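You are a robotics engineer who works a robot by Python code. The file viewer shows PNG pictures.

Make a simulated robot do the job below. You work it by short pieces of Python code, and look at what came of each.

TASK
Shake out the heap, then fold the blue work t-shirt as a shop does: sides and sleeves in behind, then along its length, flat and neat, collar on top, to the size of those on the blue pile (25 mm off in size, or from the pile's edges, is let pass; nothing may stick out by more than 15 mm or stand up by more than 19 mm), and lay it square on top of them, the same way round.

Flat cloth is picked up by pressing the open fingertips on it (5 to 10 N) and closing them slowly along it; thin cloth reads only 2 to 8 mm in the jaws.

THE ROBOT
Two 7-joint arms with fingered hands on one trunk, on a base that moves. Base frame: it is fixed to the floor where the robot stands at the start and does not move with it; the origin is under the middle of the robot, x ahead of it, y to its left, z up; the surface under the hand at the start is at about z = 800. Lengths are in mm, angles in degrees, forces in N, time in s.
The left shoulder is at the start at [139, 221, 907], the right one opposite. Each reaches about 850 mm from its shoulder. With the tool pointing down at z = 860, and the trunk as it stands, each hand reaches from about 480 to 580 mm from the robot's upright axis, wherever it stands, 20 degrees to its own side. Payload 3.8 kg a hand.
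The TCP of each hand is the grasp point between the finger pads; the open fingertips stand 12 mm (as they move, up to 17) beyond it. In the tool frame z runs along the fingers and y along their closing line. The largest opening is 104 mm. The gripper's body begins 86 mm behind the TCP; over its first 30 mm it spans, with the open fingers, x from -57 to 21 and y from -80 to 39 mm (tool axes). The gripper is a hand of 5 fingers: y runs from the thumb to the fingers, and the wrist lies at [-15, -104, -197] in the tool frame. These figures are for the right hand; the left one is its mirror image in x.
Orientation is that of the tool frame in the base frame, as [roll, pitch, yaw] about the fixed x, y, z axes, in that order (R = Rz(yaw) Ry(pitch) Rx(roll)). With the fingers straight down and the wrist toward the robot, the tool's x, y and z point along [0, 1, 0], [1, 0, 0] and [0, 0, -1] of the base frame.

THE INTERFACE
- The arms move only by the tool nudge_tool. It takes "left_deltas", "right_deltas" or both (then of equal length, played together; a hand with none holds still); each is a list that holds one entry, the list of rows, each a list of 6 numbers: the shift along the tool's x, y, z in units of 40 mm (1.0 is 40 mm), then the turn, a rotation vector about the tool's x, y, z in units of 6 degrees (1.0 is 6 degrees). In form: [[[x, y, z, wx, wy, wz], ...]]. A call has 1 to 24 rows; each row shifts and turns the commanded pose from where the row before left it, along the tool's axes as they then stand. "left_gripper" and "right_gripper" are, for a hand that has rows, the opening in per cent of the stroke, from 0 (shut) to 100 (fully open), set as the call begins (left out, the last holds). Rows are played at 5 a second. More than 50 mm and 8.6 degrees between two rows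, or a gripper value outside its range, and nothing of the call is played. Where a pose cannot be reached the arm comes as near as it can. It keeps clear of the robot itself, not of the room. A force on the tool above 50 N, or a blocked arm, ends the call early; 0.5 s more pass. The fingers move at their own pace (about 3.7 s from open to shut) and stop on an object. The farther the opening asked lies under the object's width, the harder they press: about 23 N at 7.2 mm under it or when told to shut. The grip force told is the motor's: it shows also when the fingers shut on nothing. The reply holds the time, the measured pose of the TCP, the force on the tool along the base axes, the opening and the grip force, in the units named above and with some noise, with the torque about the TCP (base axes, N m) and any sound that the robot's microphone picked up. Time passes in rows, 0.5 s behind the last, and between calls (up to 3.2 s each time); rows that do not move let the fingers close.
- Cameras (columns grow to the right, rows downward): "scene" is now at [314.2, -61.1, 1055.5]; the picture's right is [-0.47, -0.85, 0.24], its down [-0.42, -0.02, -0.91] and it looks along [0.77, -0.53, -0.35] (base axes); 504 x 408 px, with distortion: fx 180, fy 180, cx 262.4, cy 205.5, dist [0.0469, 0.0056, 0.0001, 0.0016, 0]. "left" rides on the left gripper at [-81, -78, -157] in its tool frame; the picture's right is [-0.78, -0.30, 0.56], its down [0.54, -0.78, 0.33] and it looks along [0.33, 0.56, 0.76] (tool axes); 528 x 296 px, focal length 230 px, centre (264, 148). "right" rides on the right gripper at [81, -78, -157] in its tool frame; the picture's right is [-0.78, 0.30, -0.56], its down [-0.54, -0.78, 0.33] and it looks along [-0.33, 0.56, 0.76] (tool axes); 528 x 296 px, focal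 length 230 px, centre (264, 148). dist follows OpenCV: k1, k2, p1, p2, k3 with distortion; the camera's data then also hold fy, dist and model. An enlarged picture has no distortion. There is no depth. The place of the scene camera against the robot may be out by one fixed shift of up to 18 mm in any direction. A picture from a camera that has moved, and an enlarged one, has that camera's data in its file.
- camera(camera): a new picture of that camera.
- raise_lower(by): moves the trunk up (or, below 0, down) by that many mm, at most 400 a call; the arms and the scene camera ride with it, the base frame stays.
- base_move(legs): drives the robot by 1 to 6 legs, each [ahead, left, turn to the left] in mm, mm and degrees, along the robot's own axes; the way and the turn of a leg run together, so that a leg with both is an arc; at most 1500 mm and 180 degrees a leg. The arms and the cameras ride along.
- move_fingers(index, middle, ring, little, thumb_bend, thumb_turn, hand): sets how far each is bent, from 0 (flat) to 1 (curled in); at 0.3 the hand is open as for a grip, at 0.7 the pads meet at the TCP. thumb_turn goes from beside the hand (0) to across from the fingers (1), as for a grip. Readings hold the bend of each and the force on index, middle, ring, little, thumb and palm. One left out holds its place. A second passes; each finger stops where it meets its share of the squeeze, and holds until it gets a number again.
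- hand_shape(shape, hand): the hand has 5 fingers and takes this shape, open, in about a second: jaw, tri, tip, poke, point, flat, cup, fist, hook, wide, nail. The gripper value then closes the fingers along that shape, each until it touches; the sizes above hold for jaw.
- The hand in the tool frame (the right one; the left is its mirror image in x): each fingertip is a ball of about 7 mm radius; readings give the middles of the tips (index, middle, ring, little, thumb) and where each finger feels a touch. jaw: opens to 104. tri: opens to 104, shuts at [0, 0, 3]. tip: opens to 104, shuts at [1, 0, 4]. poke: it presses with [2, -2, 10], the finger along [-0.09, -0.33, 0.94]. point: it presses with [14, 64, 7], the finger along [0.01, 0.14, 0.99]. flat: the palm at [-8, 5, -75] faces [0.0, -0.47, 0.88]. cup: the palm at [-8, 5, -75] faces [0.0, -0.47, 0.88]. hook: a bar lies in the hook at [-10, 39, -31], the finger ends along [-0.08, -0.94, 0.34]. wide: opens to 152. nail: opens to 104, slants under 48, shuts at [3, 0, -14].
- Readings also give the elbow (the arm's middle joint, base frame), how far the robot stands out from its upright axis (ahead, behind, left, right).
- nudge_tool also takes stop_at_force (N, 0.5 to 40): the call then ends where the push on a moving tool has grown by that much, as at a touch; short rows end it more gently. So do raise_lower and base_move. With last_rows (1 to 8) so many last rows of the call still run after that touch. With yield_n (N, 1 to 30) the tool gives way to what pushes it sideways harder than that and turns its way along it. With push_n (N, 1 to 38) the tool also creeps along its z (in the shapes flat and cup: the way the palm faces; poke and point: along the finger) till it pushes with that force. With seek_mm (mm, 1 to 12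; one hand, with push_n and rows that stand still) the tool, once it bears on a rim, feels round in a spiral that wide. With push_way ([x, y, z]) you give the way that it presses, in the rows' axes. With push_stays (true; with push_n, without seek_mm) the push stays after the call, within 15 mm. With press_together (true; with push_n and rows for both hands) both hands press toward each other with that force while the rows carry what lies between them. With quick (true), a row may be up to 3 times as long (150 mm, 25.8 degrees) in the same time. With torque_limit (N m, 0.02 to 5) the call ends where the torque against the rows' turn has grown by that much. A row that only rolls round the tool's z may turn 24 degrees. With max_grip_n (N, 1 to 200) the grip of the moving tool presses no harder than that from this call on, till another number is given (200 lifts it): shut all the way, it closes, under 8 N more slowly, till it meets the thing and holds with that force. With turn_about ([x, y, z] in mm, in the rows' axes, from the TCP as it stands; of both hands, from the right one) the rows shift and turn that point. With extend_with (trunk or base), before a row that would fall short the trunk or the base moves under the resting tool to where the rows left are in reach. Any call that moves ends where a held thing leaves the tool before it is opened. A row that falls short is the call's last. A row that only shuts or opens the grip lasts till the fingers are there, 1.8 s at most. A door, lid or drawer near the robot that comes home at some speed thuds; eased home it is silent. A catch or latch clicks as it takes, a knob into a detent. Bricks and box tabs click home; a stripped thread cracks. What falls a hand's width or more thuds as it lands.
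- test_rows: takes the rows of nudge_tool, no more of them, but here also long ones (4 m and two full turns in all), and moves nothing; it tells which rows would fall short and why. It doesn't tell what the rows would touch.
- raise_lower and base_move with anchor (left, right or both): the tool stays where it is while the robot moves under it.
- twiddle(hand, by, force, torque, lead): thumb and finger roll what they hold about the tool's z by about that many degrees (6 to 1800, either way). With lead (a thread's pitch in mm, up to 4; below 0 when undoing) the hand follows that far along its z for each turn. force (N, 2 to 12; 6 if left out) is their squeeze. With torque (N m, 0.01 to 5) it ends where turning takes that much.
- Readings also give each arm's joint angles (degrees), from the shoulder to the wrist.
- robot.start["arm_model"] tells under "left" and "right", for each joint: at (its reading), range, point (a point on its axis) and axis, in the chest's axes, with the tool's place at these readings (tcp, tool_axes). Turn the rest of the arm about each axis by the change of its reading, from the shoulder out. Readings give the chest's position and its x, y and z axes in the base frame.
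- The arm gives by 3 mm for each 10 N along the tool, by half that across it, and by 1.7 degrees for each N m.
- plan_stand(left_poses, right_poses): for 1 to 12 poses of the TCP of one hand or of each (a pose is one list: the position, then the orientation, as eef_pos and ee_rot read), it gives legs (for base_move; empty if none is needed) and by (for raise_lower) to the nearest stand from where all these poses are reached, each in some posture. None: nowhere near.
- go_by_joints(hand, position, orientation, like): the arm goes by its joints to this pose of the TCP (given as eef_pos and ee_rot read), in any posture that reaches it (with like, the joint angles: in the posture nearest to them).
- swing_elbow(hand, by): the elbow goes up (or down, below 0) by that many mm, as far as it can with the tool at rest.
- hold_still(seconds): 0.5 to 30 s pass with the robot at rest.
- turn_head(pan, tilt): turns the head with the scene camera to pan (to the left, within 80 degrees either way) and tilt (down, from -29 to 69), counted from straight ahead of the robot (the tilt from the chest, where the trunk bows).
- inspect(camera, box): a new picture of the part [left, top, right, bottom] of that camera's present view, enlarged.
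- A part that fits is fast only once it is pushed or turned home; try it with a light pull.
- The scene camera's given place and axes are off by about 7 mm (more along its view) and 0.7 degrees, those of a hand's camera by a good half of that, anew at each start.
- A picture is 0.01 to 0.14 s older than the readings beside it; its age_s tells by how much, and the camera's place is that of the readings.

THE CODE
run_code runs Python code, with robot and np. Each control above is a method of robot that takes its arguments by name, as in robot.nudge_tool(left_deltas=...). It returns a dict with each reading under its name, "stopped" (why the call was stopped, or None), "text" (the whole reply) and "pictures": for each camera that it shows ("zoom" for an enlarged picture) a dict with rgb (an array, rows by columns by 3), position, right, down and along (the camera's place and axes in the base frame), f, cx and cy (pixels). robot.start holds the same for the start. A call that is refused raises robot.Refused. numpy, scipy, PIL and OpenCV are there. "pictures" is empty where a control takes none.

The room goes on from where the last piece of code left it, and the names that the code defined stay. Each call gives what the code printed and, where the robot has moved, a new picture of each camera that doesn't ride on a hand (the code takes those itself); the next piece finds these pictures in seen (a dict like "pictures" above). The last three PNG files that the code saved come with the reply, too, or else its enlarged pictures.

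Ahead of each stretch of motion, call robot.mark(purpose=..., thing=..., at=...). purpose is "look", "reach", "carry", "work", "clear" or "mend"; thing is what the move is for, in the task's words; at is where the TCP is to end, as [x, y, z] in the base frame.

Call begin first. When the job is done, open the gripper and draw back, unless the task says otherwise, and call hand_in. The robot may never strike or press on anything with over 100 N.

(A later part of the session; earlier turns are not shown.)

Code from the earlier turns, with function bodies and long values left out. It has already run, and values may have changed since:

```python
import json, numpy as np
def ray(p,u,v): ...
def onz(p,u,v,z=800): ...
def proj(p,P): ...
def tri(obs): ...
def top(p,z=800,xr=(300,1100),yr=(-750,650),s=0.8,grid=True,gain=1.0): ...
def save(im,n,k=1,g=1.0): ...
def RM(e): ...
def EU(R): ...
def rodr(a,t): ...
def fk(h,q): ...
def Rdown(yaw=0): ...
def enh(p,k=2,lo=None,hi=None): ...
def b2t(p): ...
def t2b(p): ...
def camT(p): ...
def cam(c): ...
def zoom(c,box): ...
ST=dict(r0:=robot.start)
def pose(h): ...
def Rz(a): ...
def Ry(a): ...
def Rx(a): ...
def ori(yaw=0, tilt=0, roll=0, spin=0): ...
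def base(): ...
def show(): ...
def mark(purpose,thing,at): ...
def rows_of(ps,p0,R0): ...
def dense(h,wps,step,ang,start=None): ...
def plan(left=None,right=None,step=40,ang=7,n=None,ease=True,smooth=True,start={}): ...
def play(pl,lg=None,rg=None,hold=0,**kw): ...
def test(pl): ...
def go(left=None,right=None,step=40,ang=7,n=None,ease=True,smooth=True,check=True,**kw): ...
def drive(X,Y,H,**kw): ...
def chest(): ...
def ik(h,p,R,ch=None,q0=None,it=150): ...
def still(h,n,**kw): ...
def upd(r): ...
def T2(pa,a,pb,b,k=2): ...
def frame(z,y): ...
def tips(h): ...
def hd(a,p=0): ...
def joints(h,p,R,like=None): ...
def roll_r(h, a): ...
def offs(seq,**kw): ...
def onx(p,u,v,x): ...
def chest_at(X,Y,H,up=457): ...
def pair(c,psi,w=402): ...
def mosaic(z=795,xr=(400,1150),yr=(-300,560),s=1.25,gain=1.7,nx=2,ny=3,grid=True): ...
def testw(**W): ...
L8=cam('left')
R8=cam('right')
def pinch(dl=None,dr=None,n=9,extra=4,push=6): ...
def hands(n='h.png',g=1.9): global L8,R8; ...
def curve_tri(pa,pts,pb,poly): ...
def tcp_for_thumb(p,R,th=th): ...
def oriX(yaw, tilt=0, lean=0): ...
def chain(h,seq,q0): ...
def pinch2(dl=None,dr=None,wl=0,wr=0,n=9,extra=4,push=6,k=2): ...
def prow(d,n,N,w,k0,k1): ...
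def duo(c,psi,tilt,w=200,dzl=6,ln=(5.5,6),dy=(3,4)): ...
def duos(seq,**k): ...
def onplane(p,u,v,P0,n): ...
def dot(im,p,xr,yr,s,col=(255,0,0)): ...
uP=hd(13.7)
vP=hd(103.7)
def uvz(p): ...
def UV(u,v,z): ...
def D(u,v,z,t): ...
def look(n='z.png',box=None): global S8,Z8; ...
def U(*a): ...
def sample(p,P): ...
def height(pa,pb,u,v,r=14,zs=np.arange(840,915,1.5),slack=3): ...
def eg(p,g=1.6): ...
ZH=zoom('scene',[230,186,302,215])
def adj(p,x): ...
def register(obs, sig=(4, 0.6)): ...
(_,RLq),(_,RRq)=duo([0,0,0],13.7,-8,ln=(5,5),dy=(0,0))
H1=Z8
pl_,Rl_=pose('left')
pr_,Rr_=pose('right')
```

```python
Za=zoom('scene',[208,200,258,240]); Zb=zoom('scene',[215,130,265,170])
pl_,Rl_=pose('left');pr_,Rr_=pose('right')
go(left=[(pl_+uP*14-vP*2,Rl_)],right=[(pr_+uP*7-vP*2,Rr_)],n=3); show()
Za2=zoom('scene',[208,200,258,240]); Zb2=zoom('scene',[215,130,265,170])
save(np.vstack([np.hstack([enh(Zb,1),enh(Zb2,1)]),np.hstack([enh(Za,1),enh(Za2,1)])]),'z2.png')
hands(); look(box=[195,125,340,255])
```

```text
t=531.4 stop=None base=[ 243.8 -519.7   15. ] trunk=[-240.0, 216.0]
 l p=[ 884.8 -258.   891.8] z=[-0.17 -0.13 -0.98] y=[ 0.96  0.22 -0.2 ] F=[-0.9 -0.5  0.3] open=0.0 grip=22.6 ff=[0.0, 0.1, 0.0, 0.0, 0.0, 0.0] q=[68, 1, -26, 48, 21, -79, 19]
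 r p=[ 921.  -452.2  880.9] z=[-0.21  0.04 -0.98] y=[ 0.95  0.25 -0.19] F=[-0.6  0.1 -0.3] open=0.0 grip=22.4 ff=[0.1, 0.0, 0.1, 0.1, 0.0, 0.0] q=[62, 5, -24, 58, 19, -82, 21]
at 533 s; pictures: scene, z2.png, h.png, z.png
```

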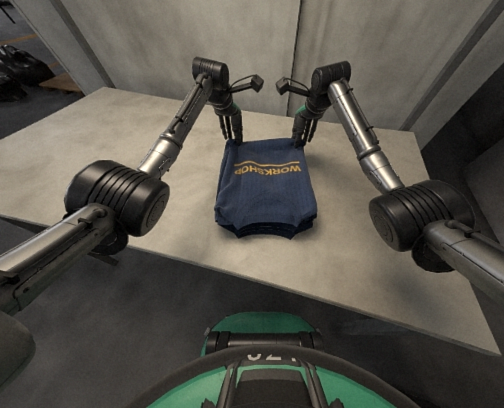

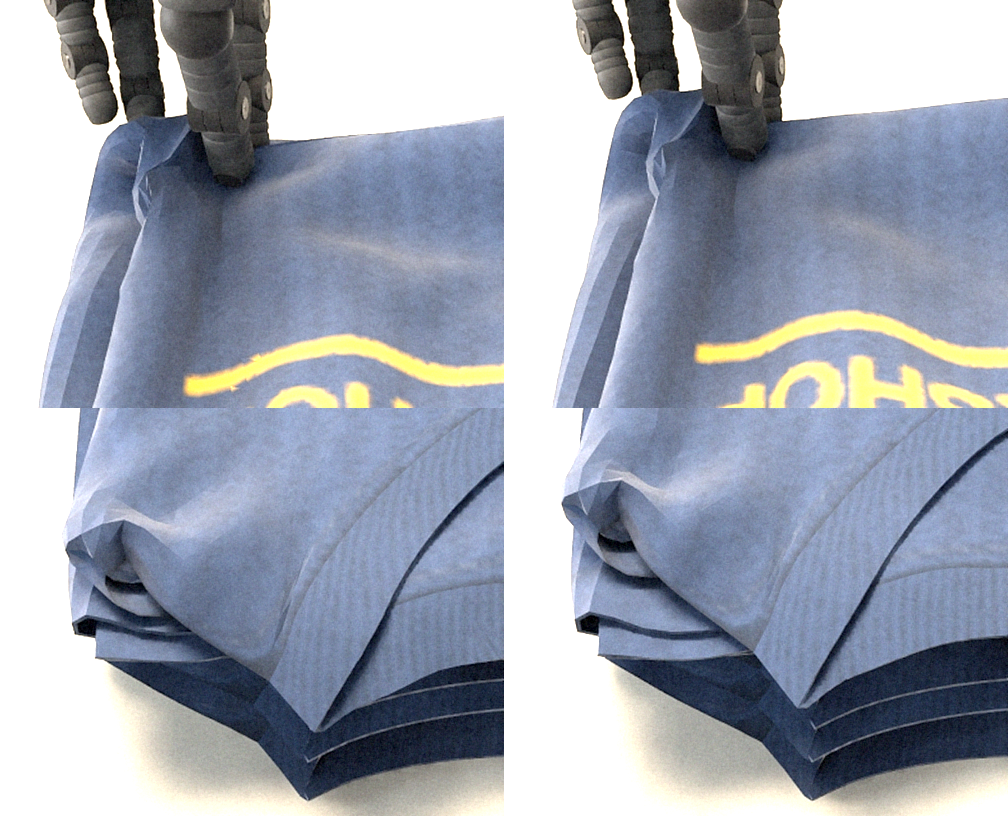

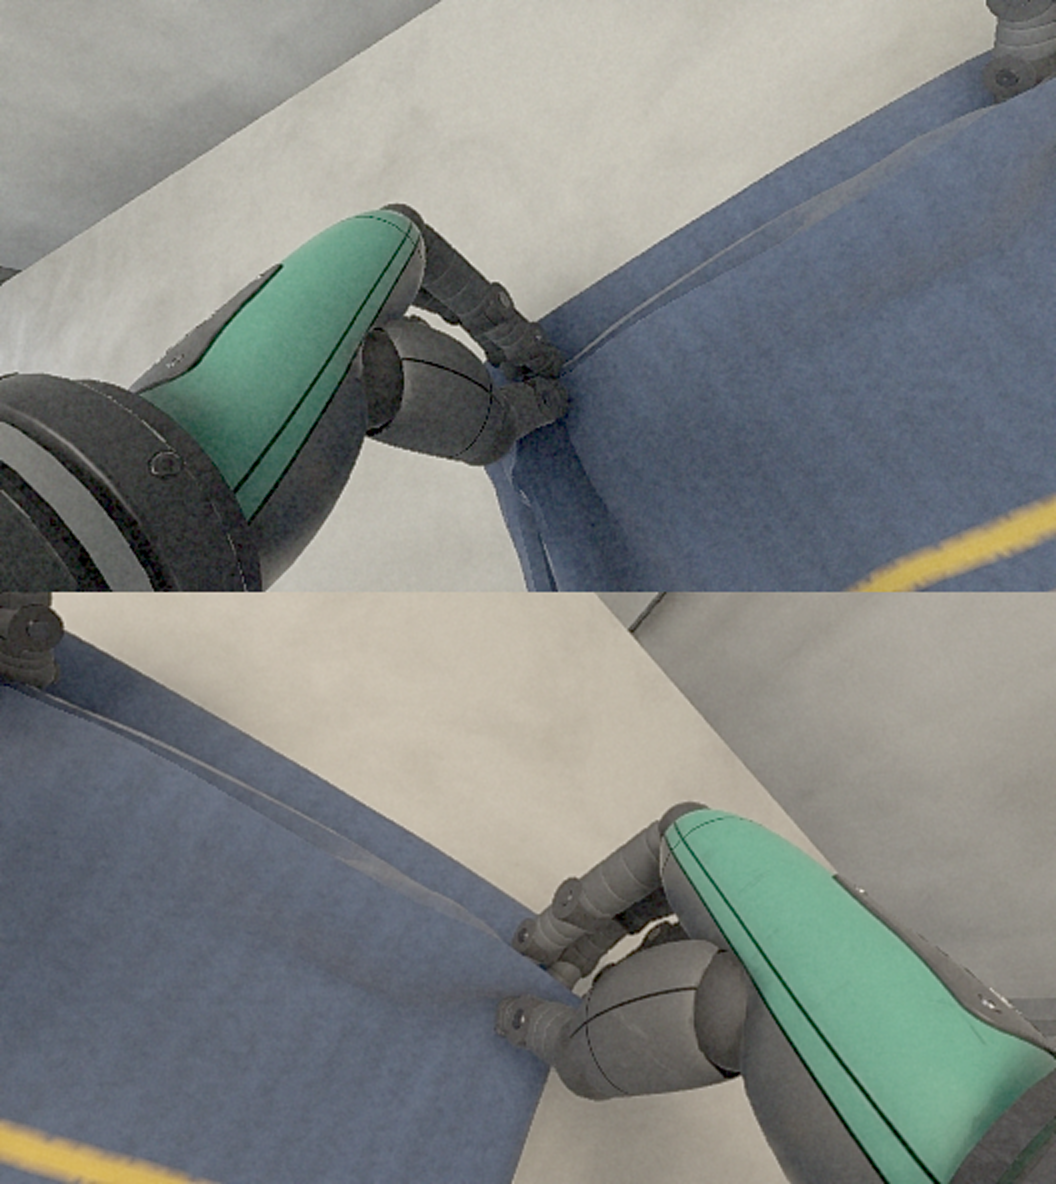

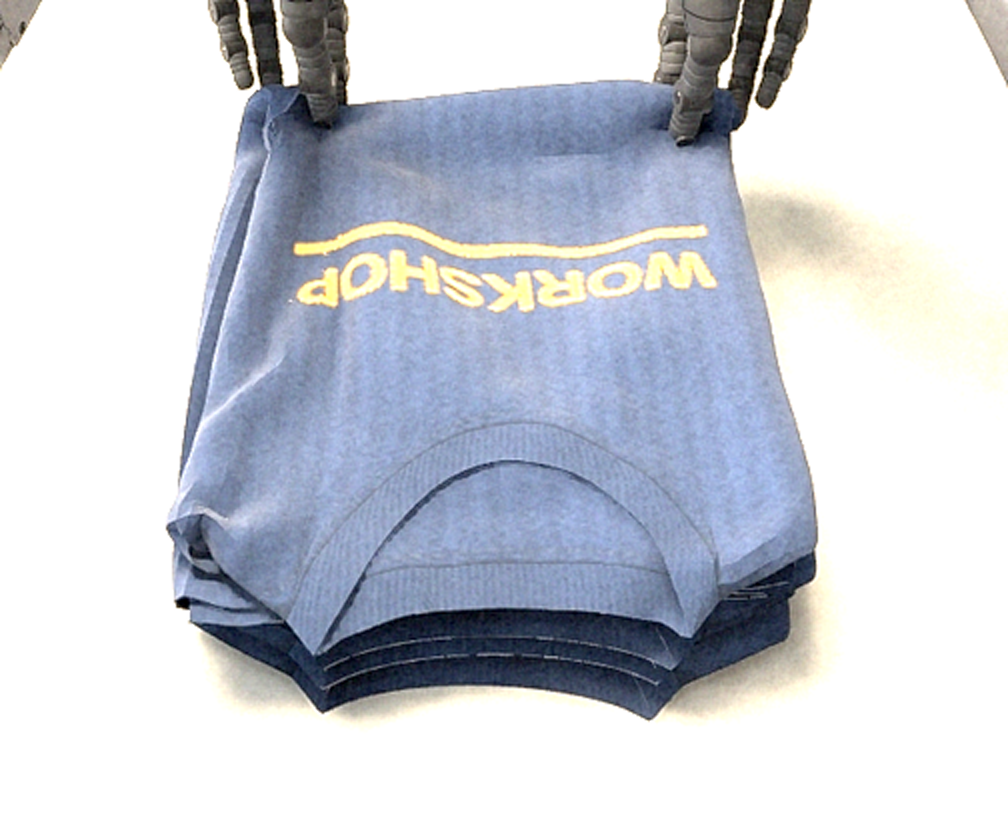

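```python
Za,Zb=Za2,Zb2
pl_,Rl_=pose('left');pr_,Rr_=pose('right')
(_,RLn),(_,RRn)=duo([0,0,0],13.7,-5,ln=(5,5),dy=(0,0))
go(left=[(pl_+uP*14+[0,0,3],RLn)],right=[(pr_+uP*7+[0,0,2],RRn)],n=3); show(); print(uvz(pose('left')[0]),uvz(pose('right')[0]))
Za2=zoom('scene',[208,200,258,240]); Zb2=zoom('scene',[215,130,265,170])
save(np.vstack([np.hstack([enh(Zb,1),enh(Zb2,1)]),np.hstack([enh(Za,1),enh(Za2,1)])]),'z2.png')
hands(); look(box=[195,125,340,255])
```

```text
t=534.3 stop=None base=[ 243.8 -519.7   15. ] trunk=[-240.0, 216.0]
 l p=[ 898.6 -254.   895. ] z=[-0.06 -0.11 -0.99] y=[ 0.97  0.23 -0.09] F=[-0.8 -0.7 -0.2] open=0.0 grip=23.0 ff=[0.0, 0.0, 0.0, 0.0, 0.1, 0.1] q=[65, 3, -27, 53, 19, -74, 20]
 r p=[ 927.2 -450.7  882.7] z=[-0.11  0.06 -0.99] y=[ 0.96  0.25 -0.09] F=[-0.3 -0.  -0.2] open=0.0 grip=23.1 ff=[0.0, 0.0, 0.1, 0.0, 0.0, 0.0] q=[59, 8, -28, 64, 20, -78, 24]

[-11.  99. 895.] [-30. -99. 883.]
at 536 s; pictures: scene, z2.png, h.png, z.png
```

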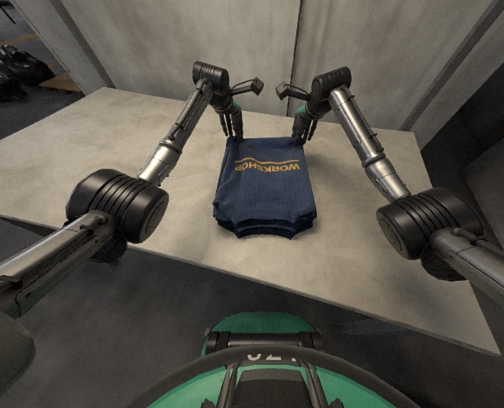

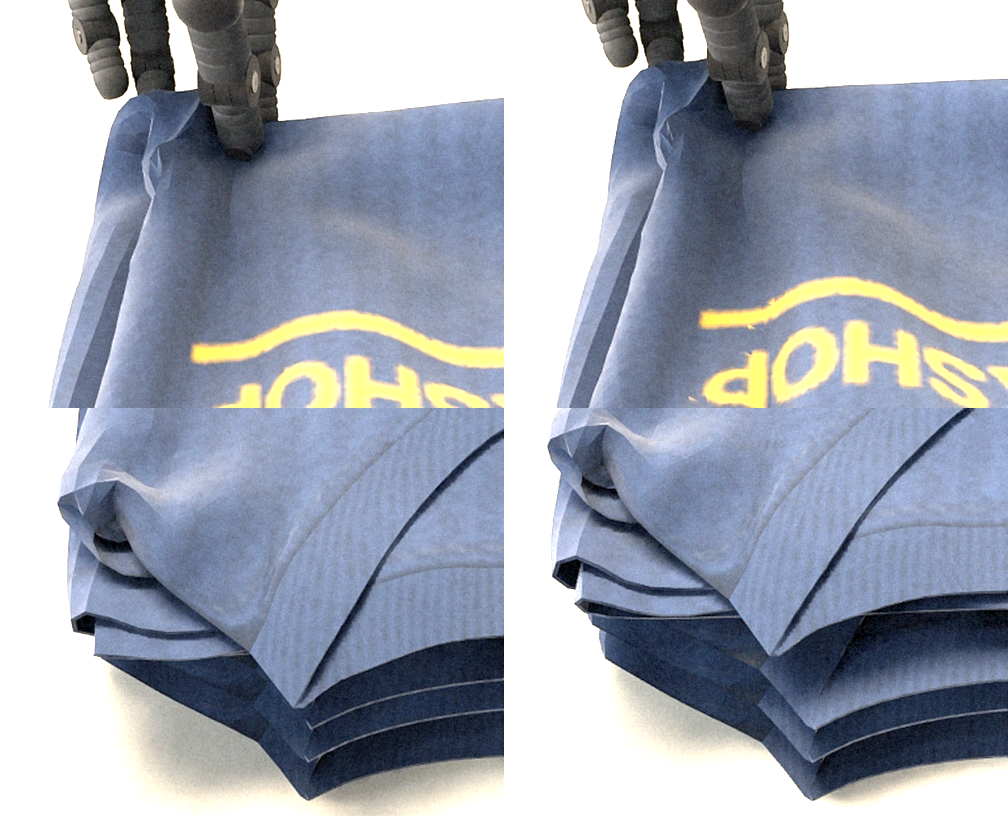

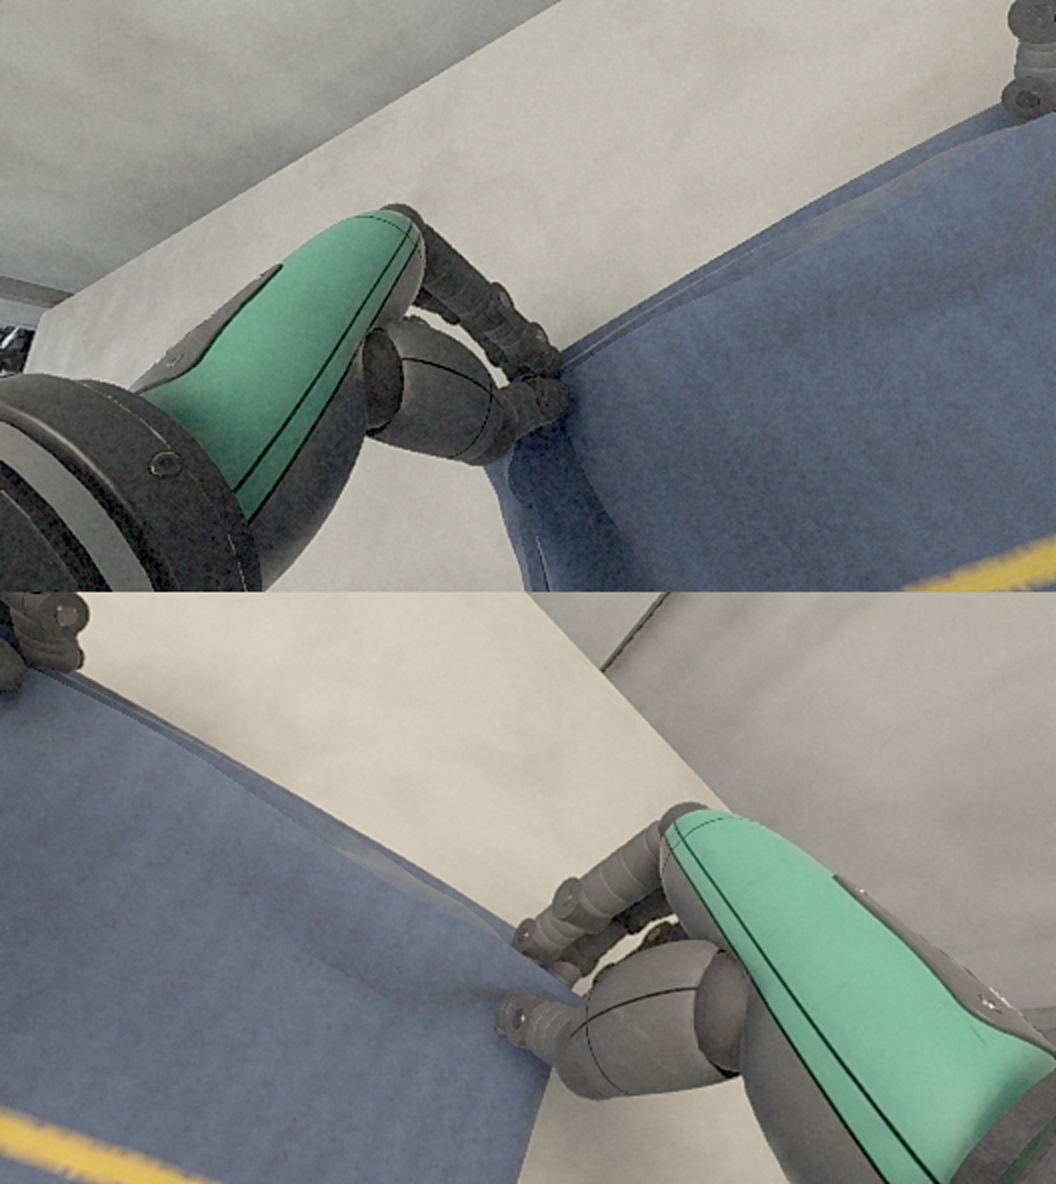

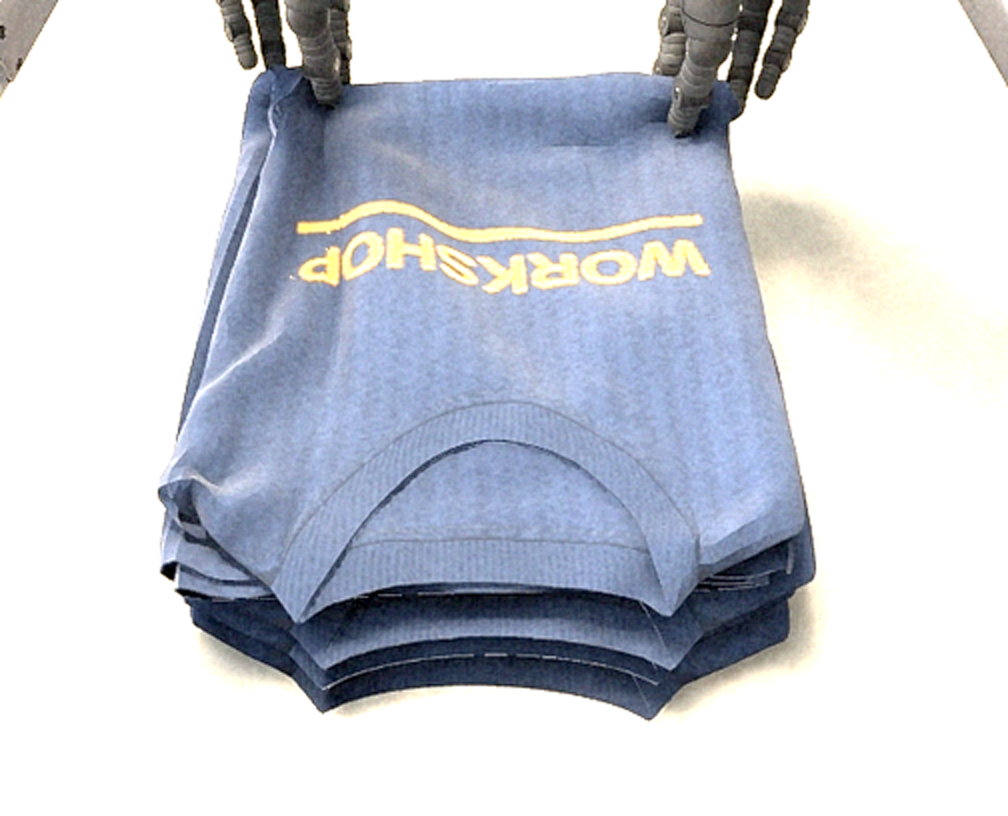

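```python
pl_,Rl_=pose('left');pr_,Rr_=pose('right')
go(left=[(pl_+uP*6-[0,0,2],RLn),(pl_+uP*8-[0,0,10],RLn)],right=[(pr_+uP*11-[0,0,1],RRn),(pr_+uP*15-[0,0,8],RRn)],n=5); print(uvz(pose('left')[0]),uvz(pose('right')[0]))
pl_,Rl_=pose('left');pr_,Rr_=pose('right')
(_,RLo),(_,RRo)=duo([0,0,0],13.7,3,ln=(5,5),dy=(0,0))
go(left=[(pl_+uP*13+[0,0,2],RLo)],right=[(pr_+uP*13+[0,0,2],RRo)],n=7,ease=False,lg=32,rg=32); show()
hands(); look(box=[195,125,340,255])
```

```text
[ -3.  98. 885.] [ -15. -100.  875.]
t=543.1 stop=None base=[ 243.8 -519.7   15. ] trunk=[-240.0, 216.0]
 l p=[ 919.6 -249.2  886.4] z=[ 0.07 -0.07 -1.  ] y=[0.97 0.24 0.05] F=[-0.4 -0.3  0.3] open=35.4 grip=0.0 ff=[0.0, 0.1, 0.0, 0.0, 0.1, 0.0] q=[63, 3, -28, 54, 16, -65, 22]
 r p=[ 954.7 -444.5  876.9] z=[ 0.02  0.09 -1.  ] y=[0.97 0.24 0.05] F=[-0.1  0.3 -0.2] open=33.3 grip=0.0 ff=[0.1, 0.0, 0.1, 0.0, 0.1, 0.0] q=[58, 8, -29, 63, 16, -68, 26]
at 544 s; pictures: scene, h.png, z.png
```

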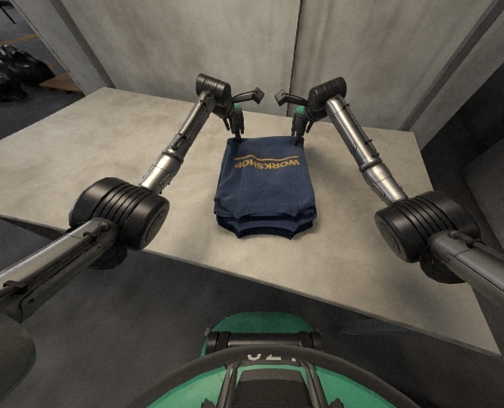

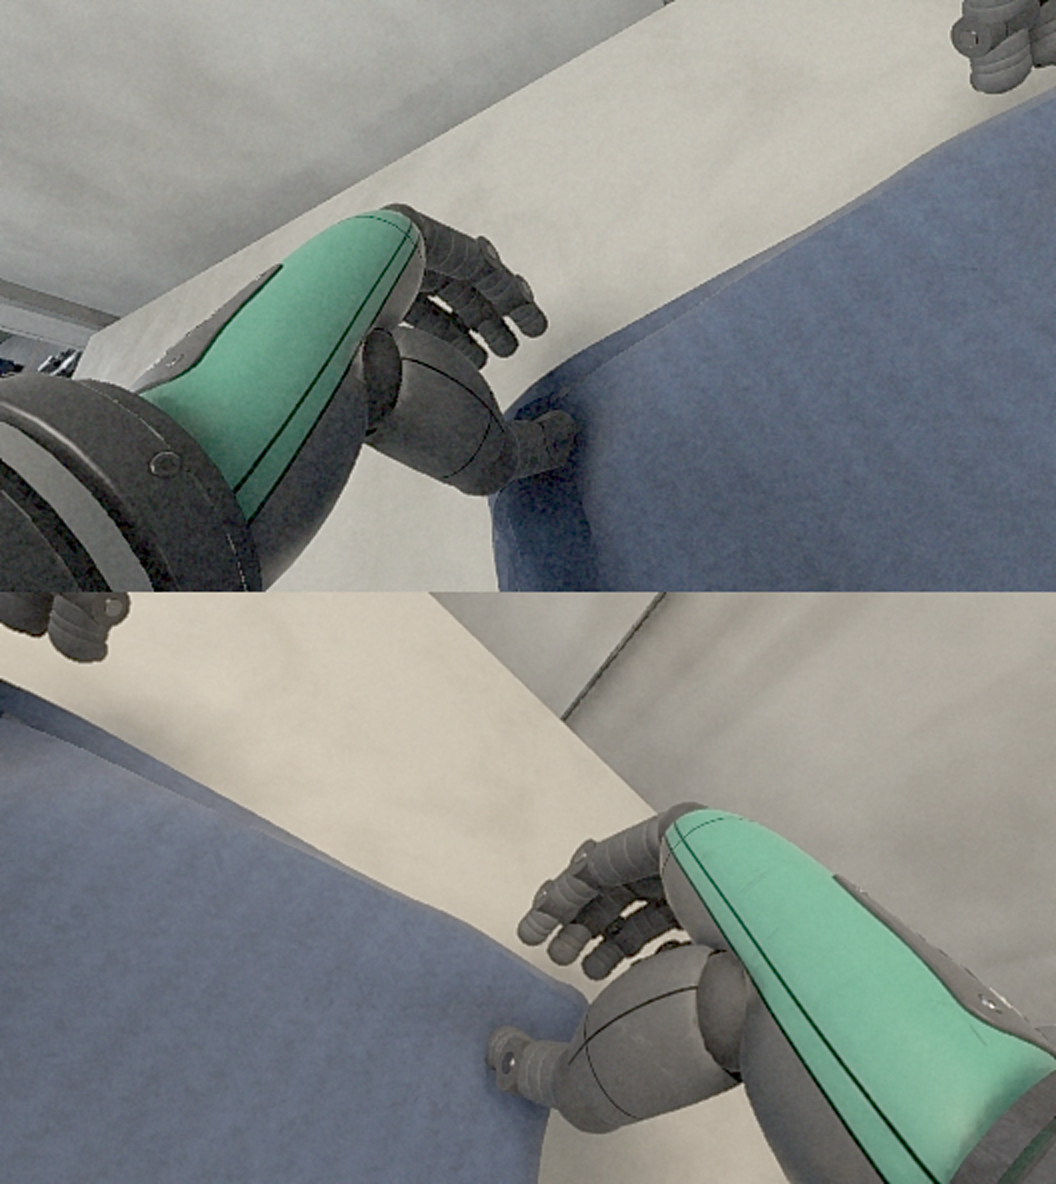

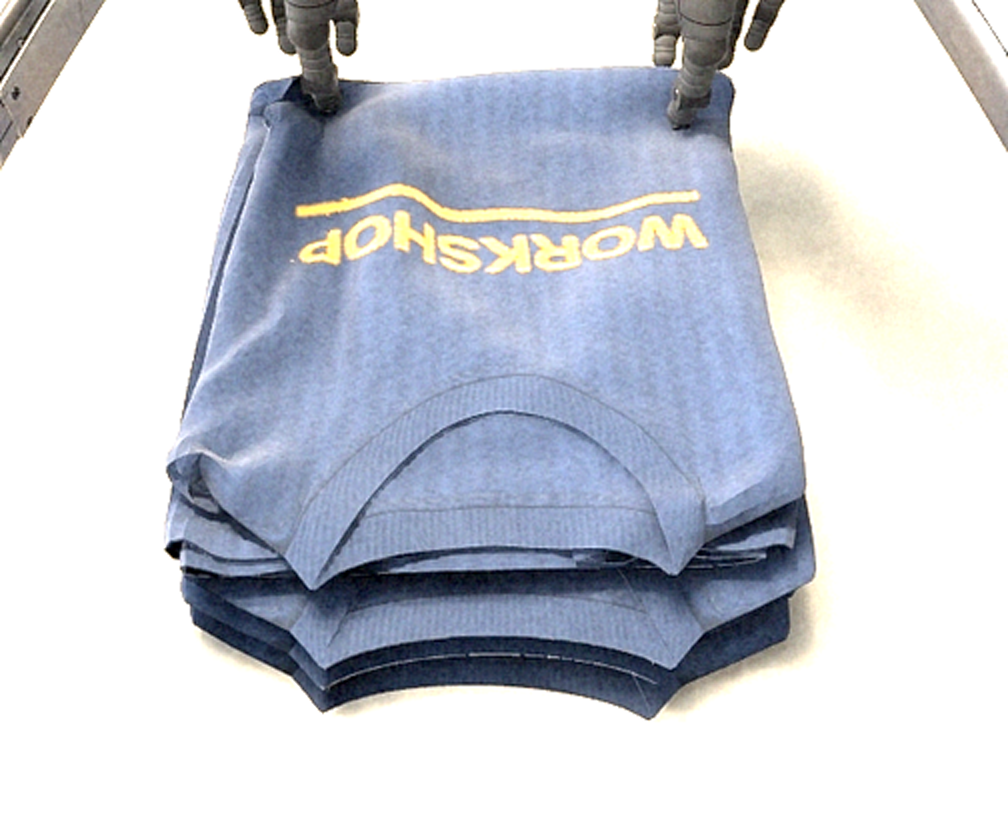

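```python
pl_,Rl_=pose('left');pr_,Rr_=pose('right')
RLf=ori(13.7-10,23);RRf=ori(13.7+10,23)
mark('work','folded t-shirt, smoothing',UV(-270,-105,800))
go(left=[(pl_+[0,0,35],RLo),(UV(-130,118,945),ori(10,14)),(UV(-265,118,930),RLf)],right=[(pr_+[0,0,35],RRo),(UV(-130,-118,940),ori(17,14)),(UV(-265,-118,922),RRf)],step=36)
upd(robot.hand_shape(shape='flat',hand='left')); upd(robot.hand_shape(shape='flat',hand='right')); show()
print(np.array(ST['right_fingertips']).round(),np.array(ST['left_fingertips']).round())
print([uvz(p) for p in tips('left')],[uvz(p) for p in tips('right')])
hands(); look(box=[185,115,350,265])
```

```text
t=549.0 stop=None base=[ 243.8 -519.7   15. ] trunk=[-240.0, 216.0]
 l p=[ 647.3 -295.7  929.7] z=[ 0.39  0.03 -0.92] y=[0.92 0.06 0.39] F=[-0.4 -0.1  0.3] open=0.0 grip=0.1 ff=[0.1, 0.0, 0.1, 0.0, 0.1, 0.0] q=[11, 36, -26, 142, 4, -72, 37]
 r p=[ 702.8 -523.9  921.1] z=[ 0.36  0.16 -0.92] y=[0.84 0.37 0.39] F=[-0.1  0.2  0.1] open=95.9 grip=0.0 ff=[0.0, 0.0, 0.1, 0.0, 0.1, 0.0] q=[10, 41, -28, 143, 0, -72, 43]

[[ 10.  95. -23.]
 [-10. 104. -17.]
 [-32.  91. -18.]
 [-54.  69. -30.]
 [ 48.  54. -46.]] [[-10.  94. -22.]
 [ 11. 106. -19.]
 [ 34.  97. -24.]
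 [ 55.  76. -36.]
 [-40.  58. -47.]]
[array([-191.,   94.,  987.]), array([-175.,  113.,  989.]), array([-181.,  137.,  990.]), array([-201.,  162.,  993.]), array([-238.,   72.,  995.])] [array([-190.,  -94.,  980.]), array([-177., -112.,  977.]), array([-185., -136.,  974.]), array([-205., -161.,  976.]), array([-243.,  -65.,  984.])]
at 549 s; pictures: scene, h.png, z.png
```

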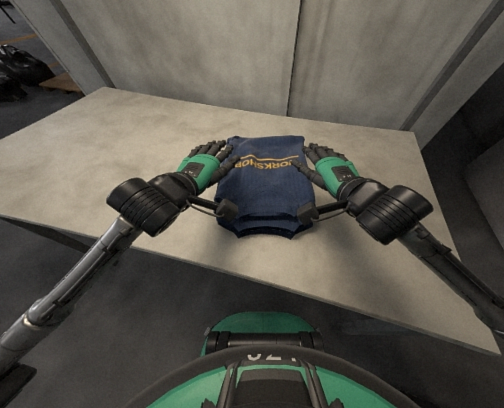

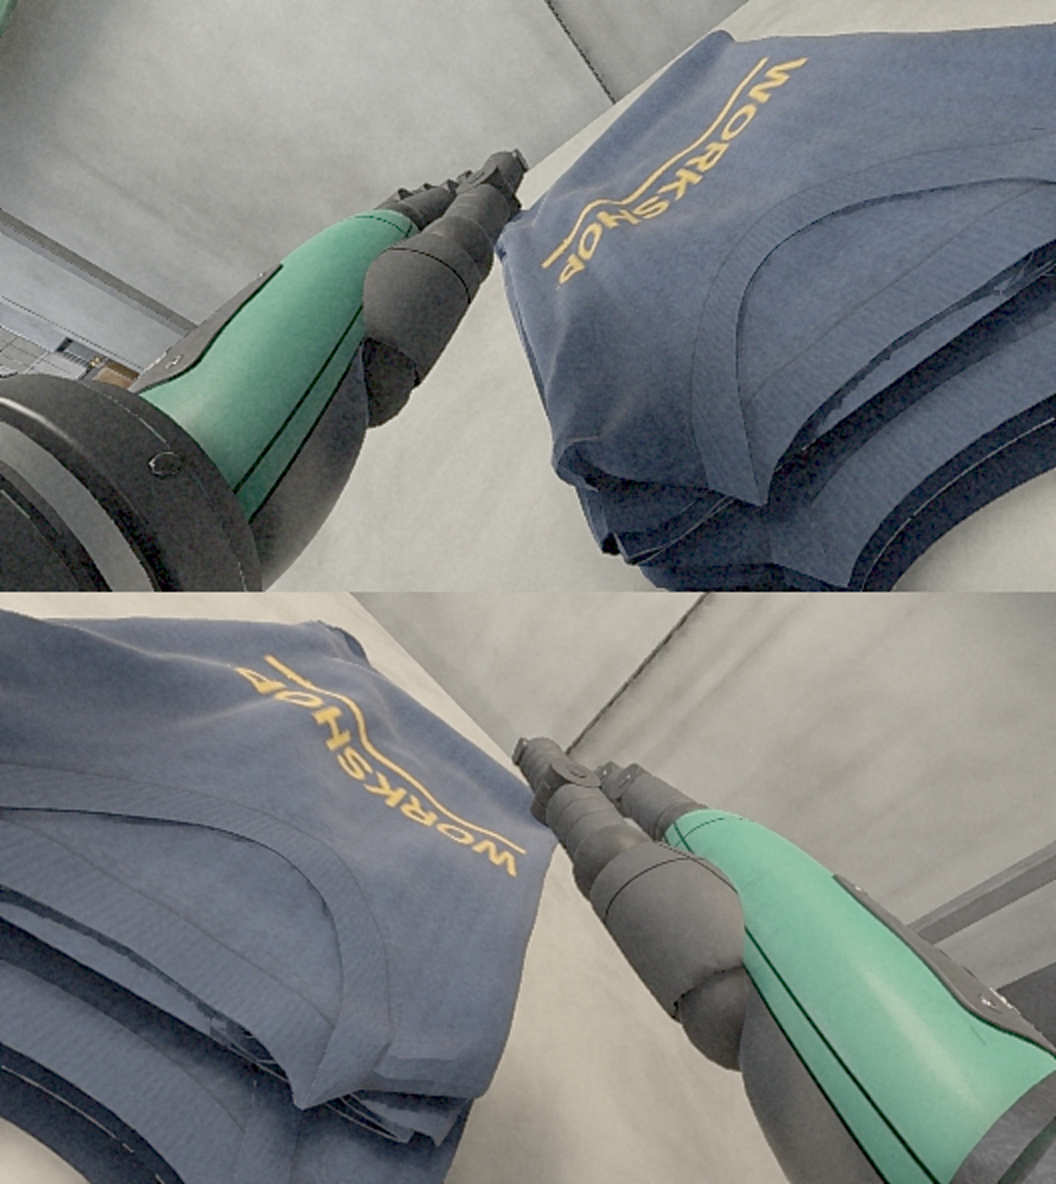

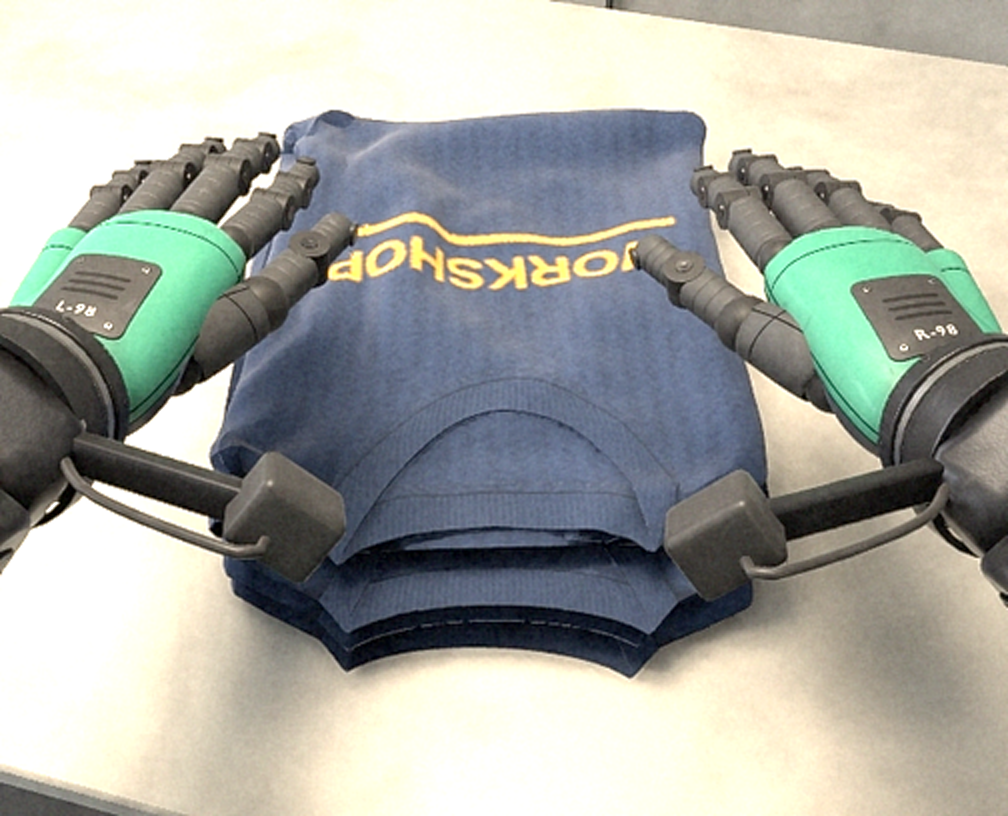

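```python
print('colL',U(Z8,(343,562),L8,(762,506)),'colR',U(Z8,(655,552),R8,(302,517)))
print('pile colL',U(Z8,(349,640),L8,(848,590)))
print('barR',U(Z8,(673,221),R8,(523,260)),U(Z8,(673,221),L8,(762,60)),U(L8,(762,60),R8,(523,260)),'barL',U(L8,(546,265),R8,(269,67)))
print('FLbump',U(Z8,(330,112),R8,(322,30)),U(Z8,(330,112),L8,(525,212)),'FR',U(Z8,(700,117),L8,(727,32)))
print('shR',U(Z8,(767,480),R8,(492,495)),'shL',U(Z8,(212,455),L8,(552,462)),'hemL',U(Z8,(210,535),L8,(604,548)))
pr_,Rr_=pose('right');pl_,Rl_=pose('left')
for x in (10,20,30,40):
    P=onplane(R8,735/2,476/2,pr_+Rr_[:,0]*x,Rr_[:,0]);t=Rr_.T@(P-pr_);print(x,t.round(),'palm dist',round(t@[0,-.47,.88]+68,1),proj(Z8,P).round()*2)
```

```text
colL (array([-278.,   82.,  780.]), 1.6) colR (array([-353.,  -71.,  919.]), 1.9)
pile colL (array([-328.,   73.,  783.]), 0.9)
barR (array([-103., -106.,  882.]), 0.1) (array([-106., -101.,  890.]), 5.6) (array([ -83., -108.,  879.]), 5.0) barL (array([-120.,  100.,  884.]), 4.8)
FLbump (array([-51., 105., 904.]), 12.1) (array([-19.,  98., 893.]), 4.6) FR (array([  -8., -130.,  888.]), 0.6)
shR (array([-304., -128.,  902.]), 1.4) shL (array([-335.,  105.,  958.]), 1.6) hemL (array([-333.,  119.,  906.]), 5.3)
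10 [  10.  -47. -106.] palm dist -3.1 [842. 430.]
20 [  20.  -52. -113.] palm dist -7.4 [826. 440.]
30 [  30.  -56. -120.] palm dist -11.7 [808. 450.]
40 [  40.  -60. -128.] palm dist -16.0 [788. 462.]
at 549 s; pictures: none, as the robot has not moved
```

```python
for n,uv in [('colL',(343,562)),('colR',(655,552)),('shL',(212,455)),('shR',(767,480)),('hem',(480,548)),('hemL',(210,535)),('FL',(287,130)),('FM',(450,120)),('FM2',(600,110)),('FR',(703,120))]:
    print(n,[uvz(onz(Z8,uv[0]/2,uv[1]/2,z)).tolist() for z in (858,868,880)])
def flat(h,u,v,z,tilt=29,toe=10,lean=0):
    s=1 if h=='left' else -1
    R=ori(13.7-s*toe,tilt,roll=-s*lean);return (UV(u,v,z)-R@np.array([s*10.5,105,-18]),R)
WL=[flat('left',-205,92,930),flat('left',-212,92,888)];WR=[flat('right',-205,-94,922),flat('right',-212,-94,879)]
print(testw(left=WL+[flat('left',-250,92,880)],right=WR+[flat('right',-250,-94,871)]))
```

```text
colL [[-323.0, 67.0, 858.0], [-329.0, 66.0, 868.0], [-337.0, 64.0, 880.0]]
colR [[-314.0, -82.0, 858.0], [-321.0, -80.0, 868.0], [-328.0, -78.0, 880.0]]
shL [[-261.0, 141.0, 858.0], [-269.0, 138.0, 868.0], [-278.0, 134.0, 880.0]]
shR [[-270.0, -142.0, 858.0], [-278.0, -139.0, 868.0], [-286.0, -135.0, 880.0]]
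hem [[-314.0, 2.0, 858.0], [-320.0, 2.0, 868.0], [-328.0, 2.0, 880.0]]
hemL [[-310.0, 134.0, 858.0], [-316.0, 130.0, 868.0], [-324.0, 126.0, 880.0]]
FL [[14.0, 140.0, 858.0], [-1.0, 136.0, 868.0], [-18.0, 132.0, 880.0]]
FM [[27.0, 30.0, 858.0], [13.0, 29.0, 868.0], [-5.0, 28.0, 880.0]]
FM2 [[41.0, -73.0, 858.0], [26.0, -71.0, 868.0], [8.0, -69.0, 880.0]]
FR [[31.0, -142.0, 858.0], [17.0, -139.0, 868.0], [-1.0, -135.0, 880.0]]
every row is in reach
at 549 s; pictures: scene
```

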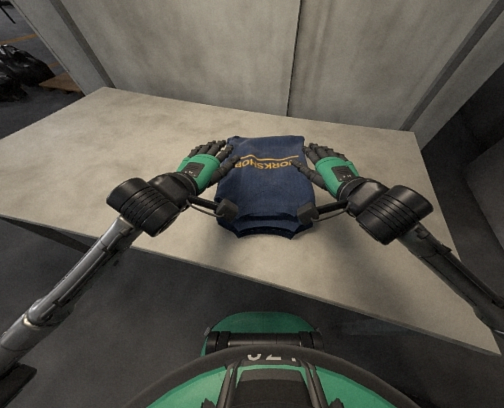

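```python
go(left=WL,right=WR,step=22)
still(['left','right'],5,push_n=5); show()
print([uvz(p) for p in tips('left')],[uvz(p) for p in tips('right')])
look('z0.png',box=[185,115,350,265])
pl_,Rl_=pose('left');pr_,Rr_=pose('right')
go(left=[(pl_-uP*20,Rl_)],right=[(pr_-uP*20,Rr_)],n=6,ease=False,push_n=5); show()
hands(); look(box=[185,115,350,265])
```

```text
t=552.4 stop=None base=[ 243.8 -519.7   15. ] trunk=[-240.0, 216.0]
 l p=[ 622.7 -323.3  812.5] z=[ 0.49  0.04 -0.87] y=[0.87 0.06 0.49] F=[-0.6 -0.2  1.4] open=0.0 grip=0.1 ff=[0.1, 0.1, 0.0, 0.0, 0.1, 0.0] q=[-9, 34, -32, 132, -28, -46, 50]
 r p=[ 669.1 -511.3  804. ] z=[ 0.44  0.19 -0.88] y=[0.8  0.35 0.48] F=[-0.2  0.3  1.3] open=0.0 grip=0.0 ff=[0.0, 0.1, 0.0, 0.0, 0.1, 0.0] q=[-8, 38, -36, 132, -32, -49, 58]

[array([-227.,   72.,  881.]), array([-212.,   93.,  881.]), array([-217.,  116.,  881.]), array([-239.,  142.,  882.]), array([-276.,   52.,  881.])] [array([-226.,  -73.,  872.]), array([-211.,  -93.,  873.]), array([-216., -117.,  873.]), array([-239., -144.,  872.]), array([-275.,  -53.,  873.])]
t=555.0 stop=None base=[ 243.9 -519.6   15. ] trunk=[-240.0, 216.0]
 l p=[ 604.1 -327.7  807.8] z=[ 0.49  0.04 -0.87] y=[0.87 0.06 0.49] F=[1.2 0.2 3.2] open=0.0 grip=0.0 ff=[0.1, 0.1, 0.1, 0.1, 0.0, 0.1] q=[-14, 34, -32, 134, -32, -45, 52]
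 r p=[ 650.4 -516.2  799.7] z=[ 0.44  0.2  -0.87] y=[0.8  0.35 0.49] F=[2.6 0.6 3.6] open=95.9 grip=0.1 ff=[0.0, 0.0, 0.0, 0.0, 0.0, 0.1] q=[-12, 38, -35, 133, -36, -48, 60]
at 556 s; pictures: scene, z0.png, h.png, z.png
```

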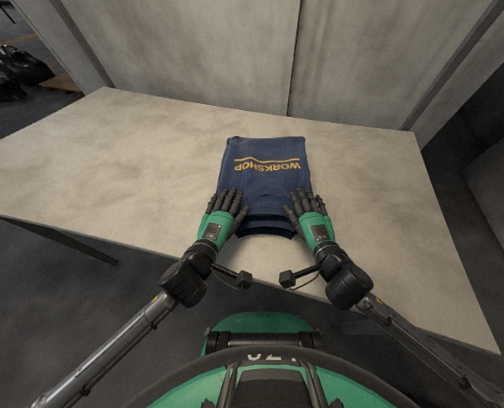

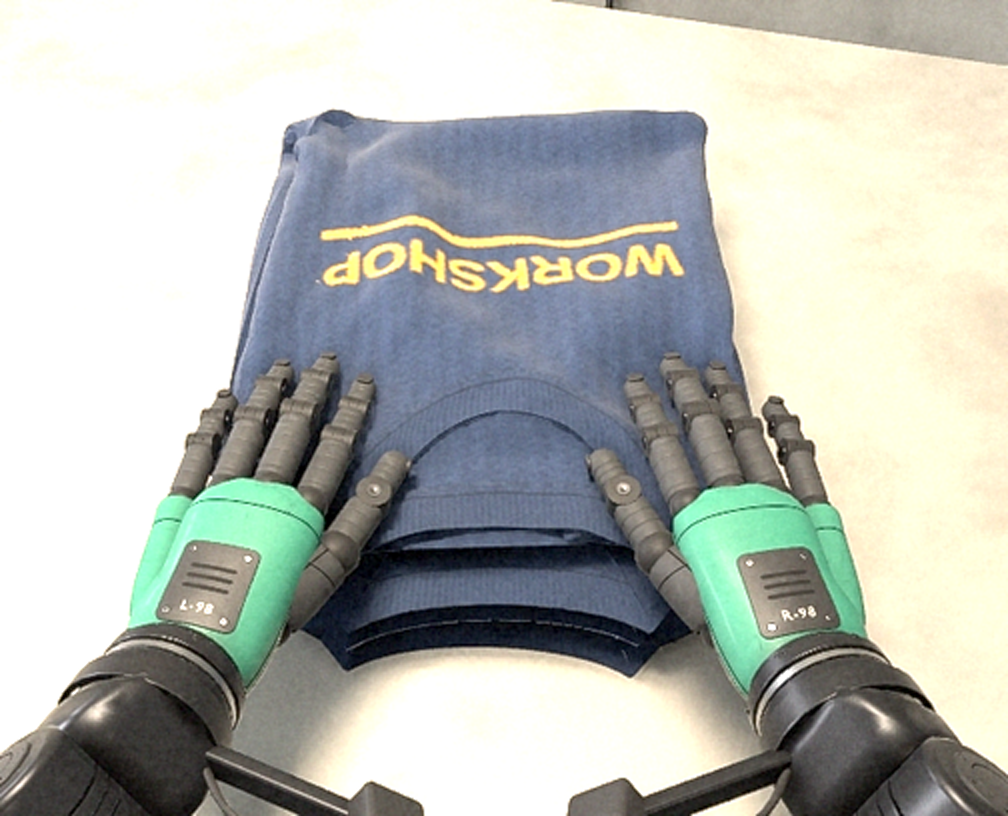

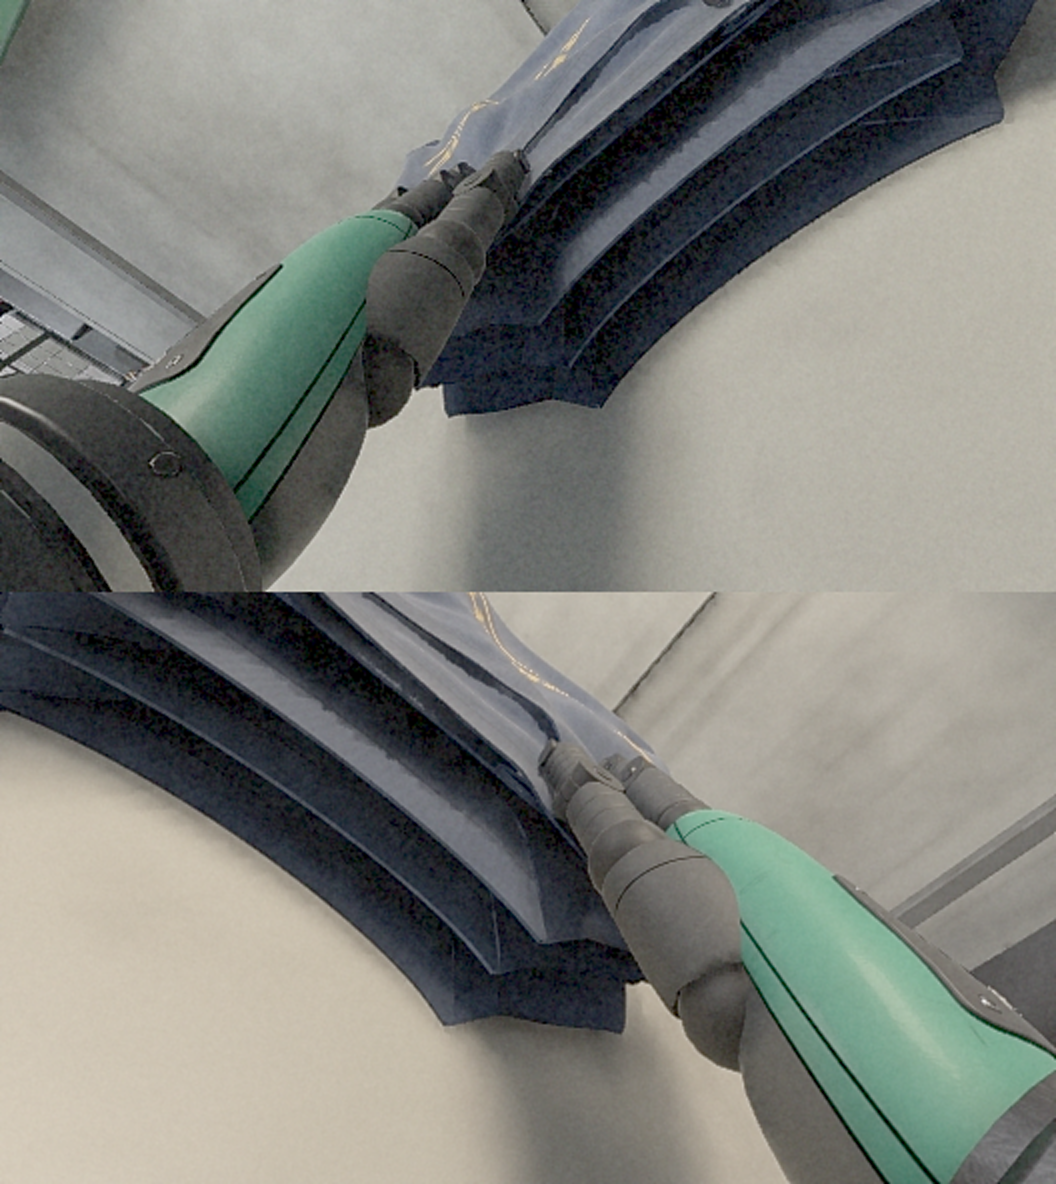

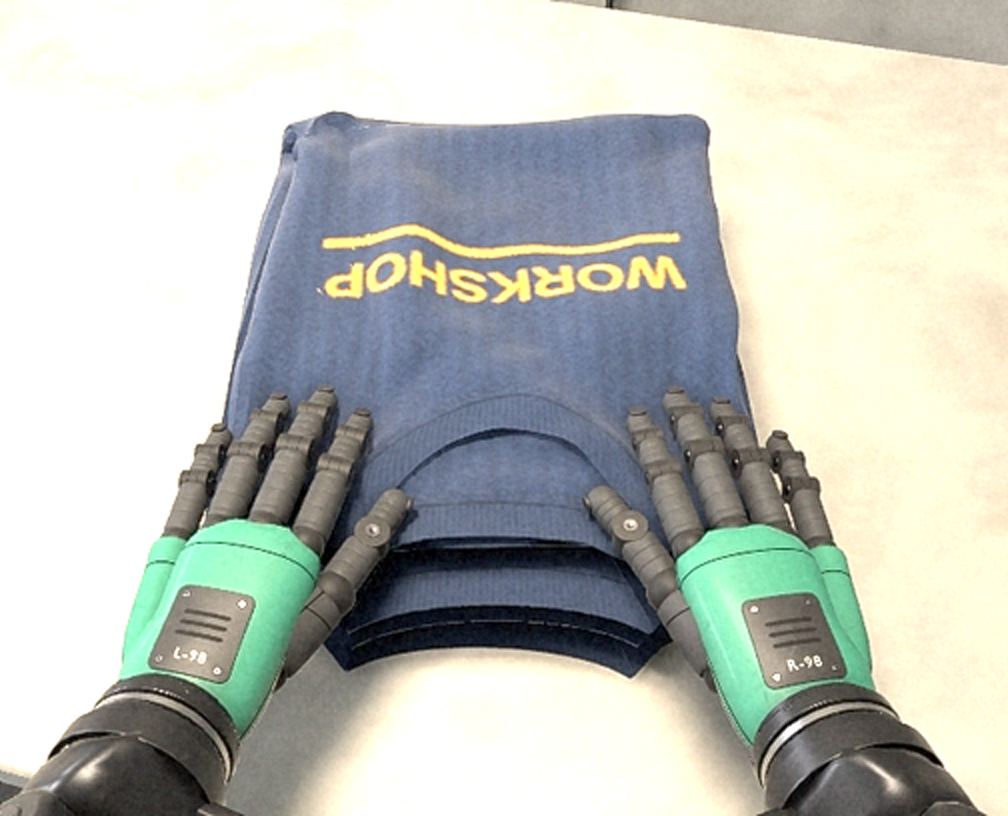

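```python
pl_,Rl_=pose('left');pr_,Rr_=pose('right')
go(left=[(pl_-uP*20-[0,0,2],Rl_)],right=[(pr_-uP*20-[0,0,2],Rr_)],n=6,ease=False,push_n=7); show()
print([uvz(p) for p in tips('left')],[uvz(p) for p in tips('right')])
hands(); look(box=[185,115,350,265])
for n,uv in [('FL',(287,130)),('FM',(450,122)),('FM2',(600,114)),('FR',(703,122))]: pass
```

```text
t=561.1 stop=None base=[ 243.8 -519.7   15. ] trunk=[-240.0, 216.0]
 l p=[ 585.6 -333.1  805.9] z=[ 0.49  0.04 -0.87] y=[0.87 0.06 0.5 ] F=[1.1 1.  6.1] open=0.0 grip=0.0 ff=[0.1, 0.0, 0.1, 0.0, 0.0, 0.0] q=[-19, 34, -32, 135, -36, -43, 54]
 r p=[ 632.7 -520.6  797.8] z=[ 0.46  0.2  -0.87] y=[0.8  0.35 0.5 ] F=[4.7 0.9 7.2] open=95.9 grip=0.1 ff=[0.1, 0.0, 0.0, 0.0, 0.0, 0.0] q=[-17, 38, -35, 135, -42, -47, 63]

[array([-265.,   71.,  877.]), array([-251.,   92.,  877.]), array([-257.,  115.,  876.]), array([-279.,  141.,  875.]), array([-316.,   51.,  874.])] [array([-266.,  -73.,  867.]), array([-248.,  -95.,  868.]), array([-256., -117.,  868.]), array([-277., -144.,  866.]), array([-314.,  -54.,  867.])]
at 562 s; pictures: scene, h.png, z.png
```

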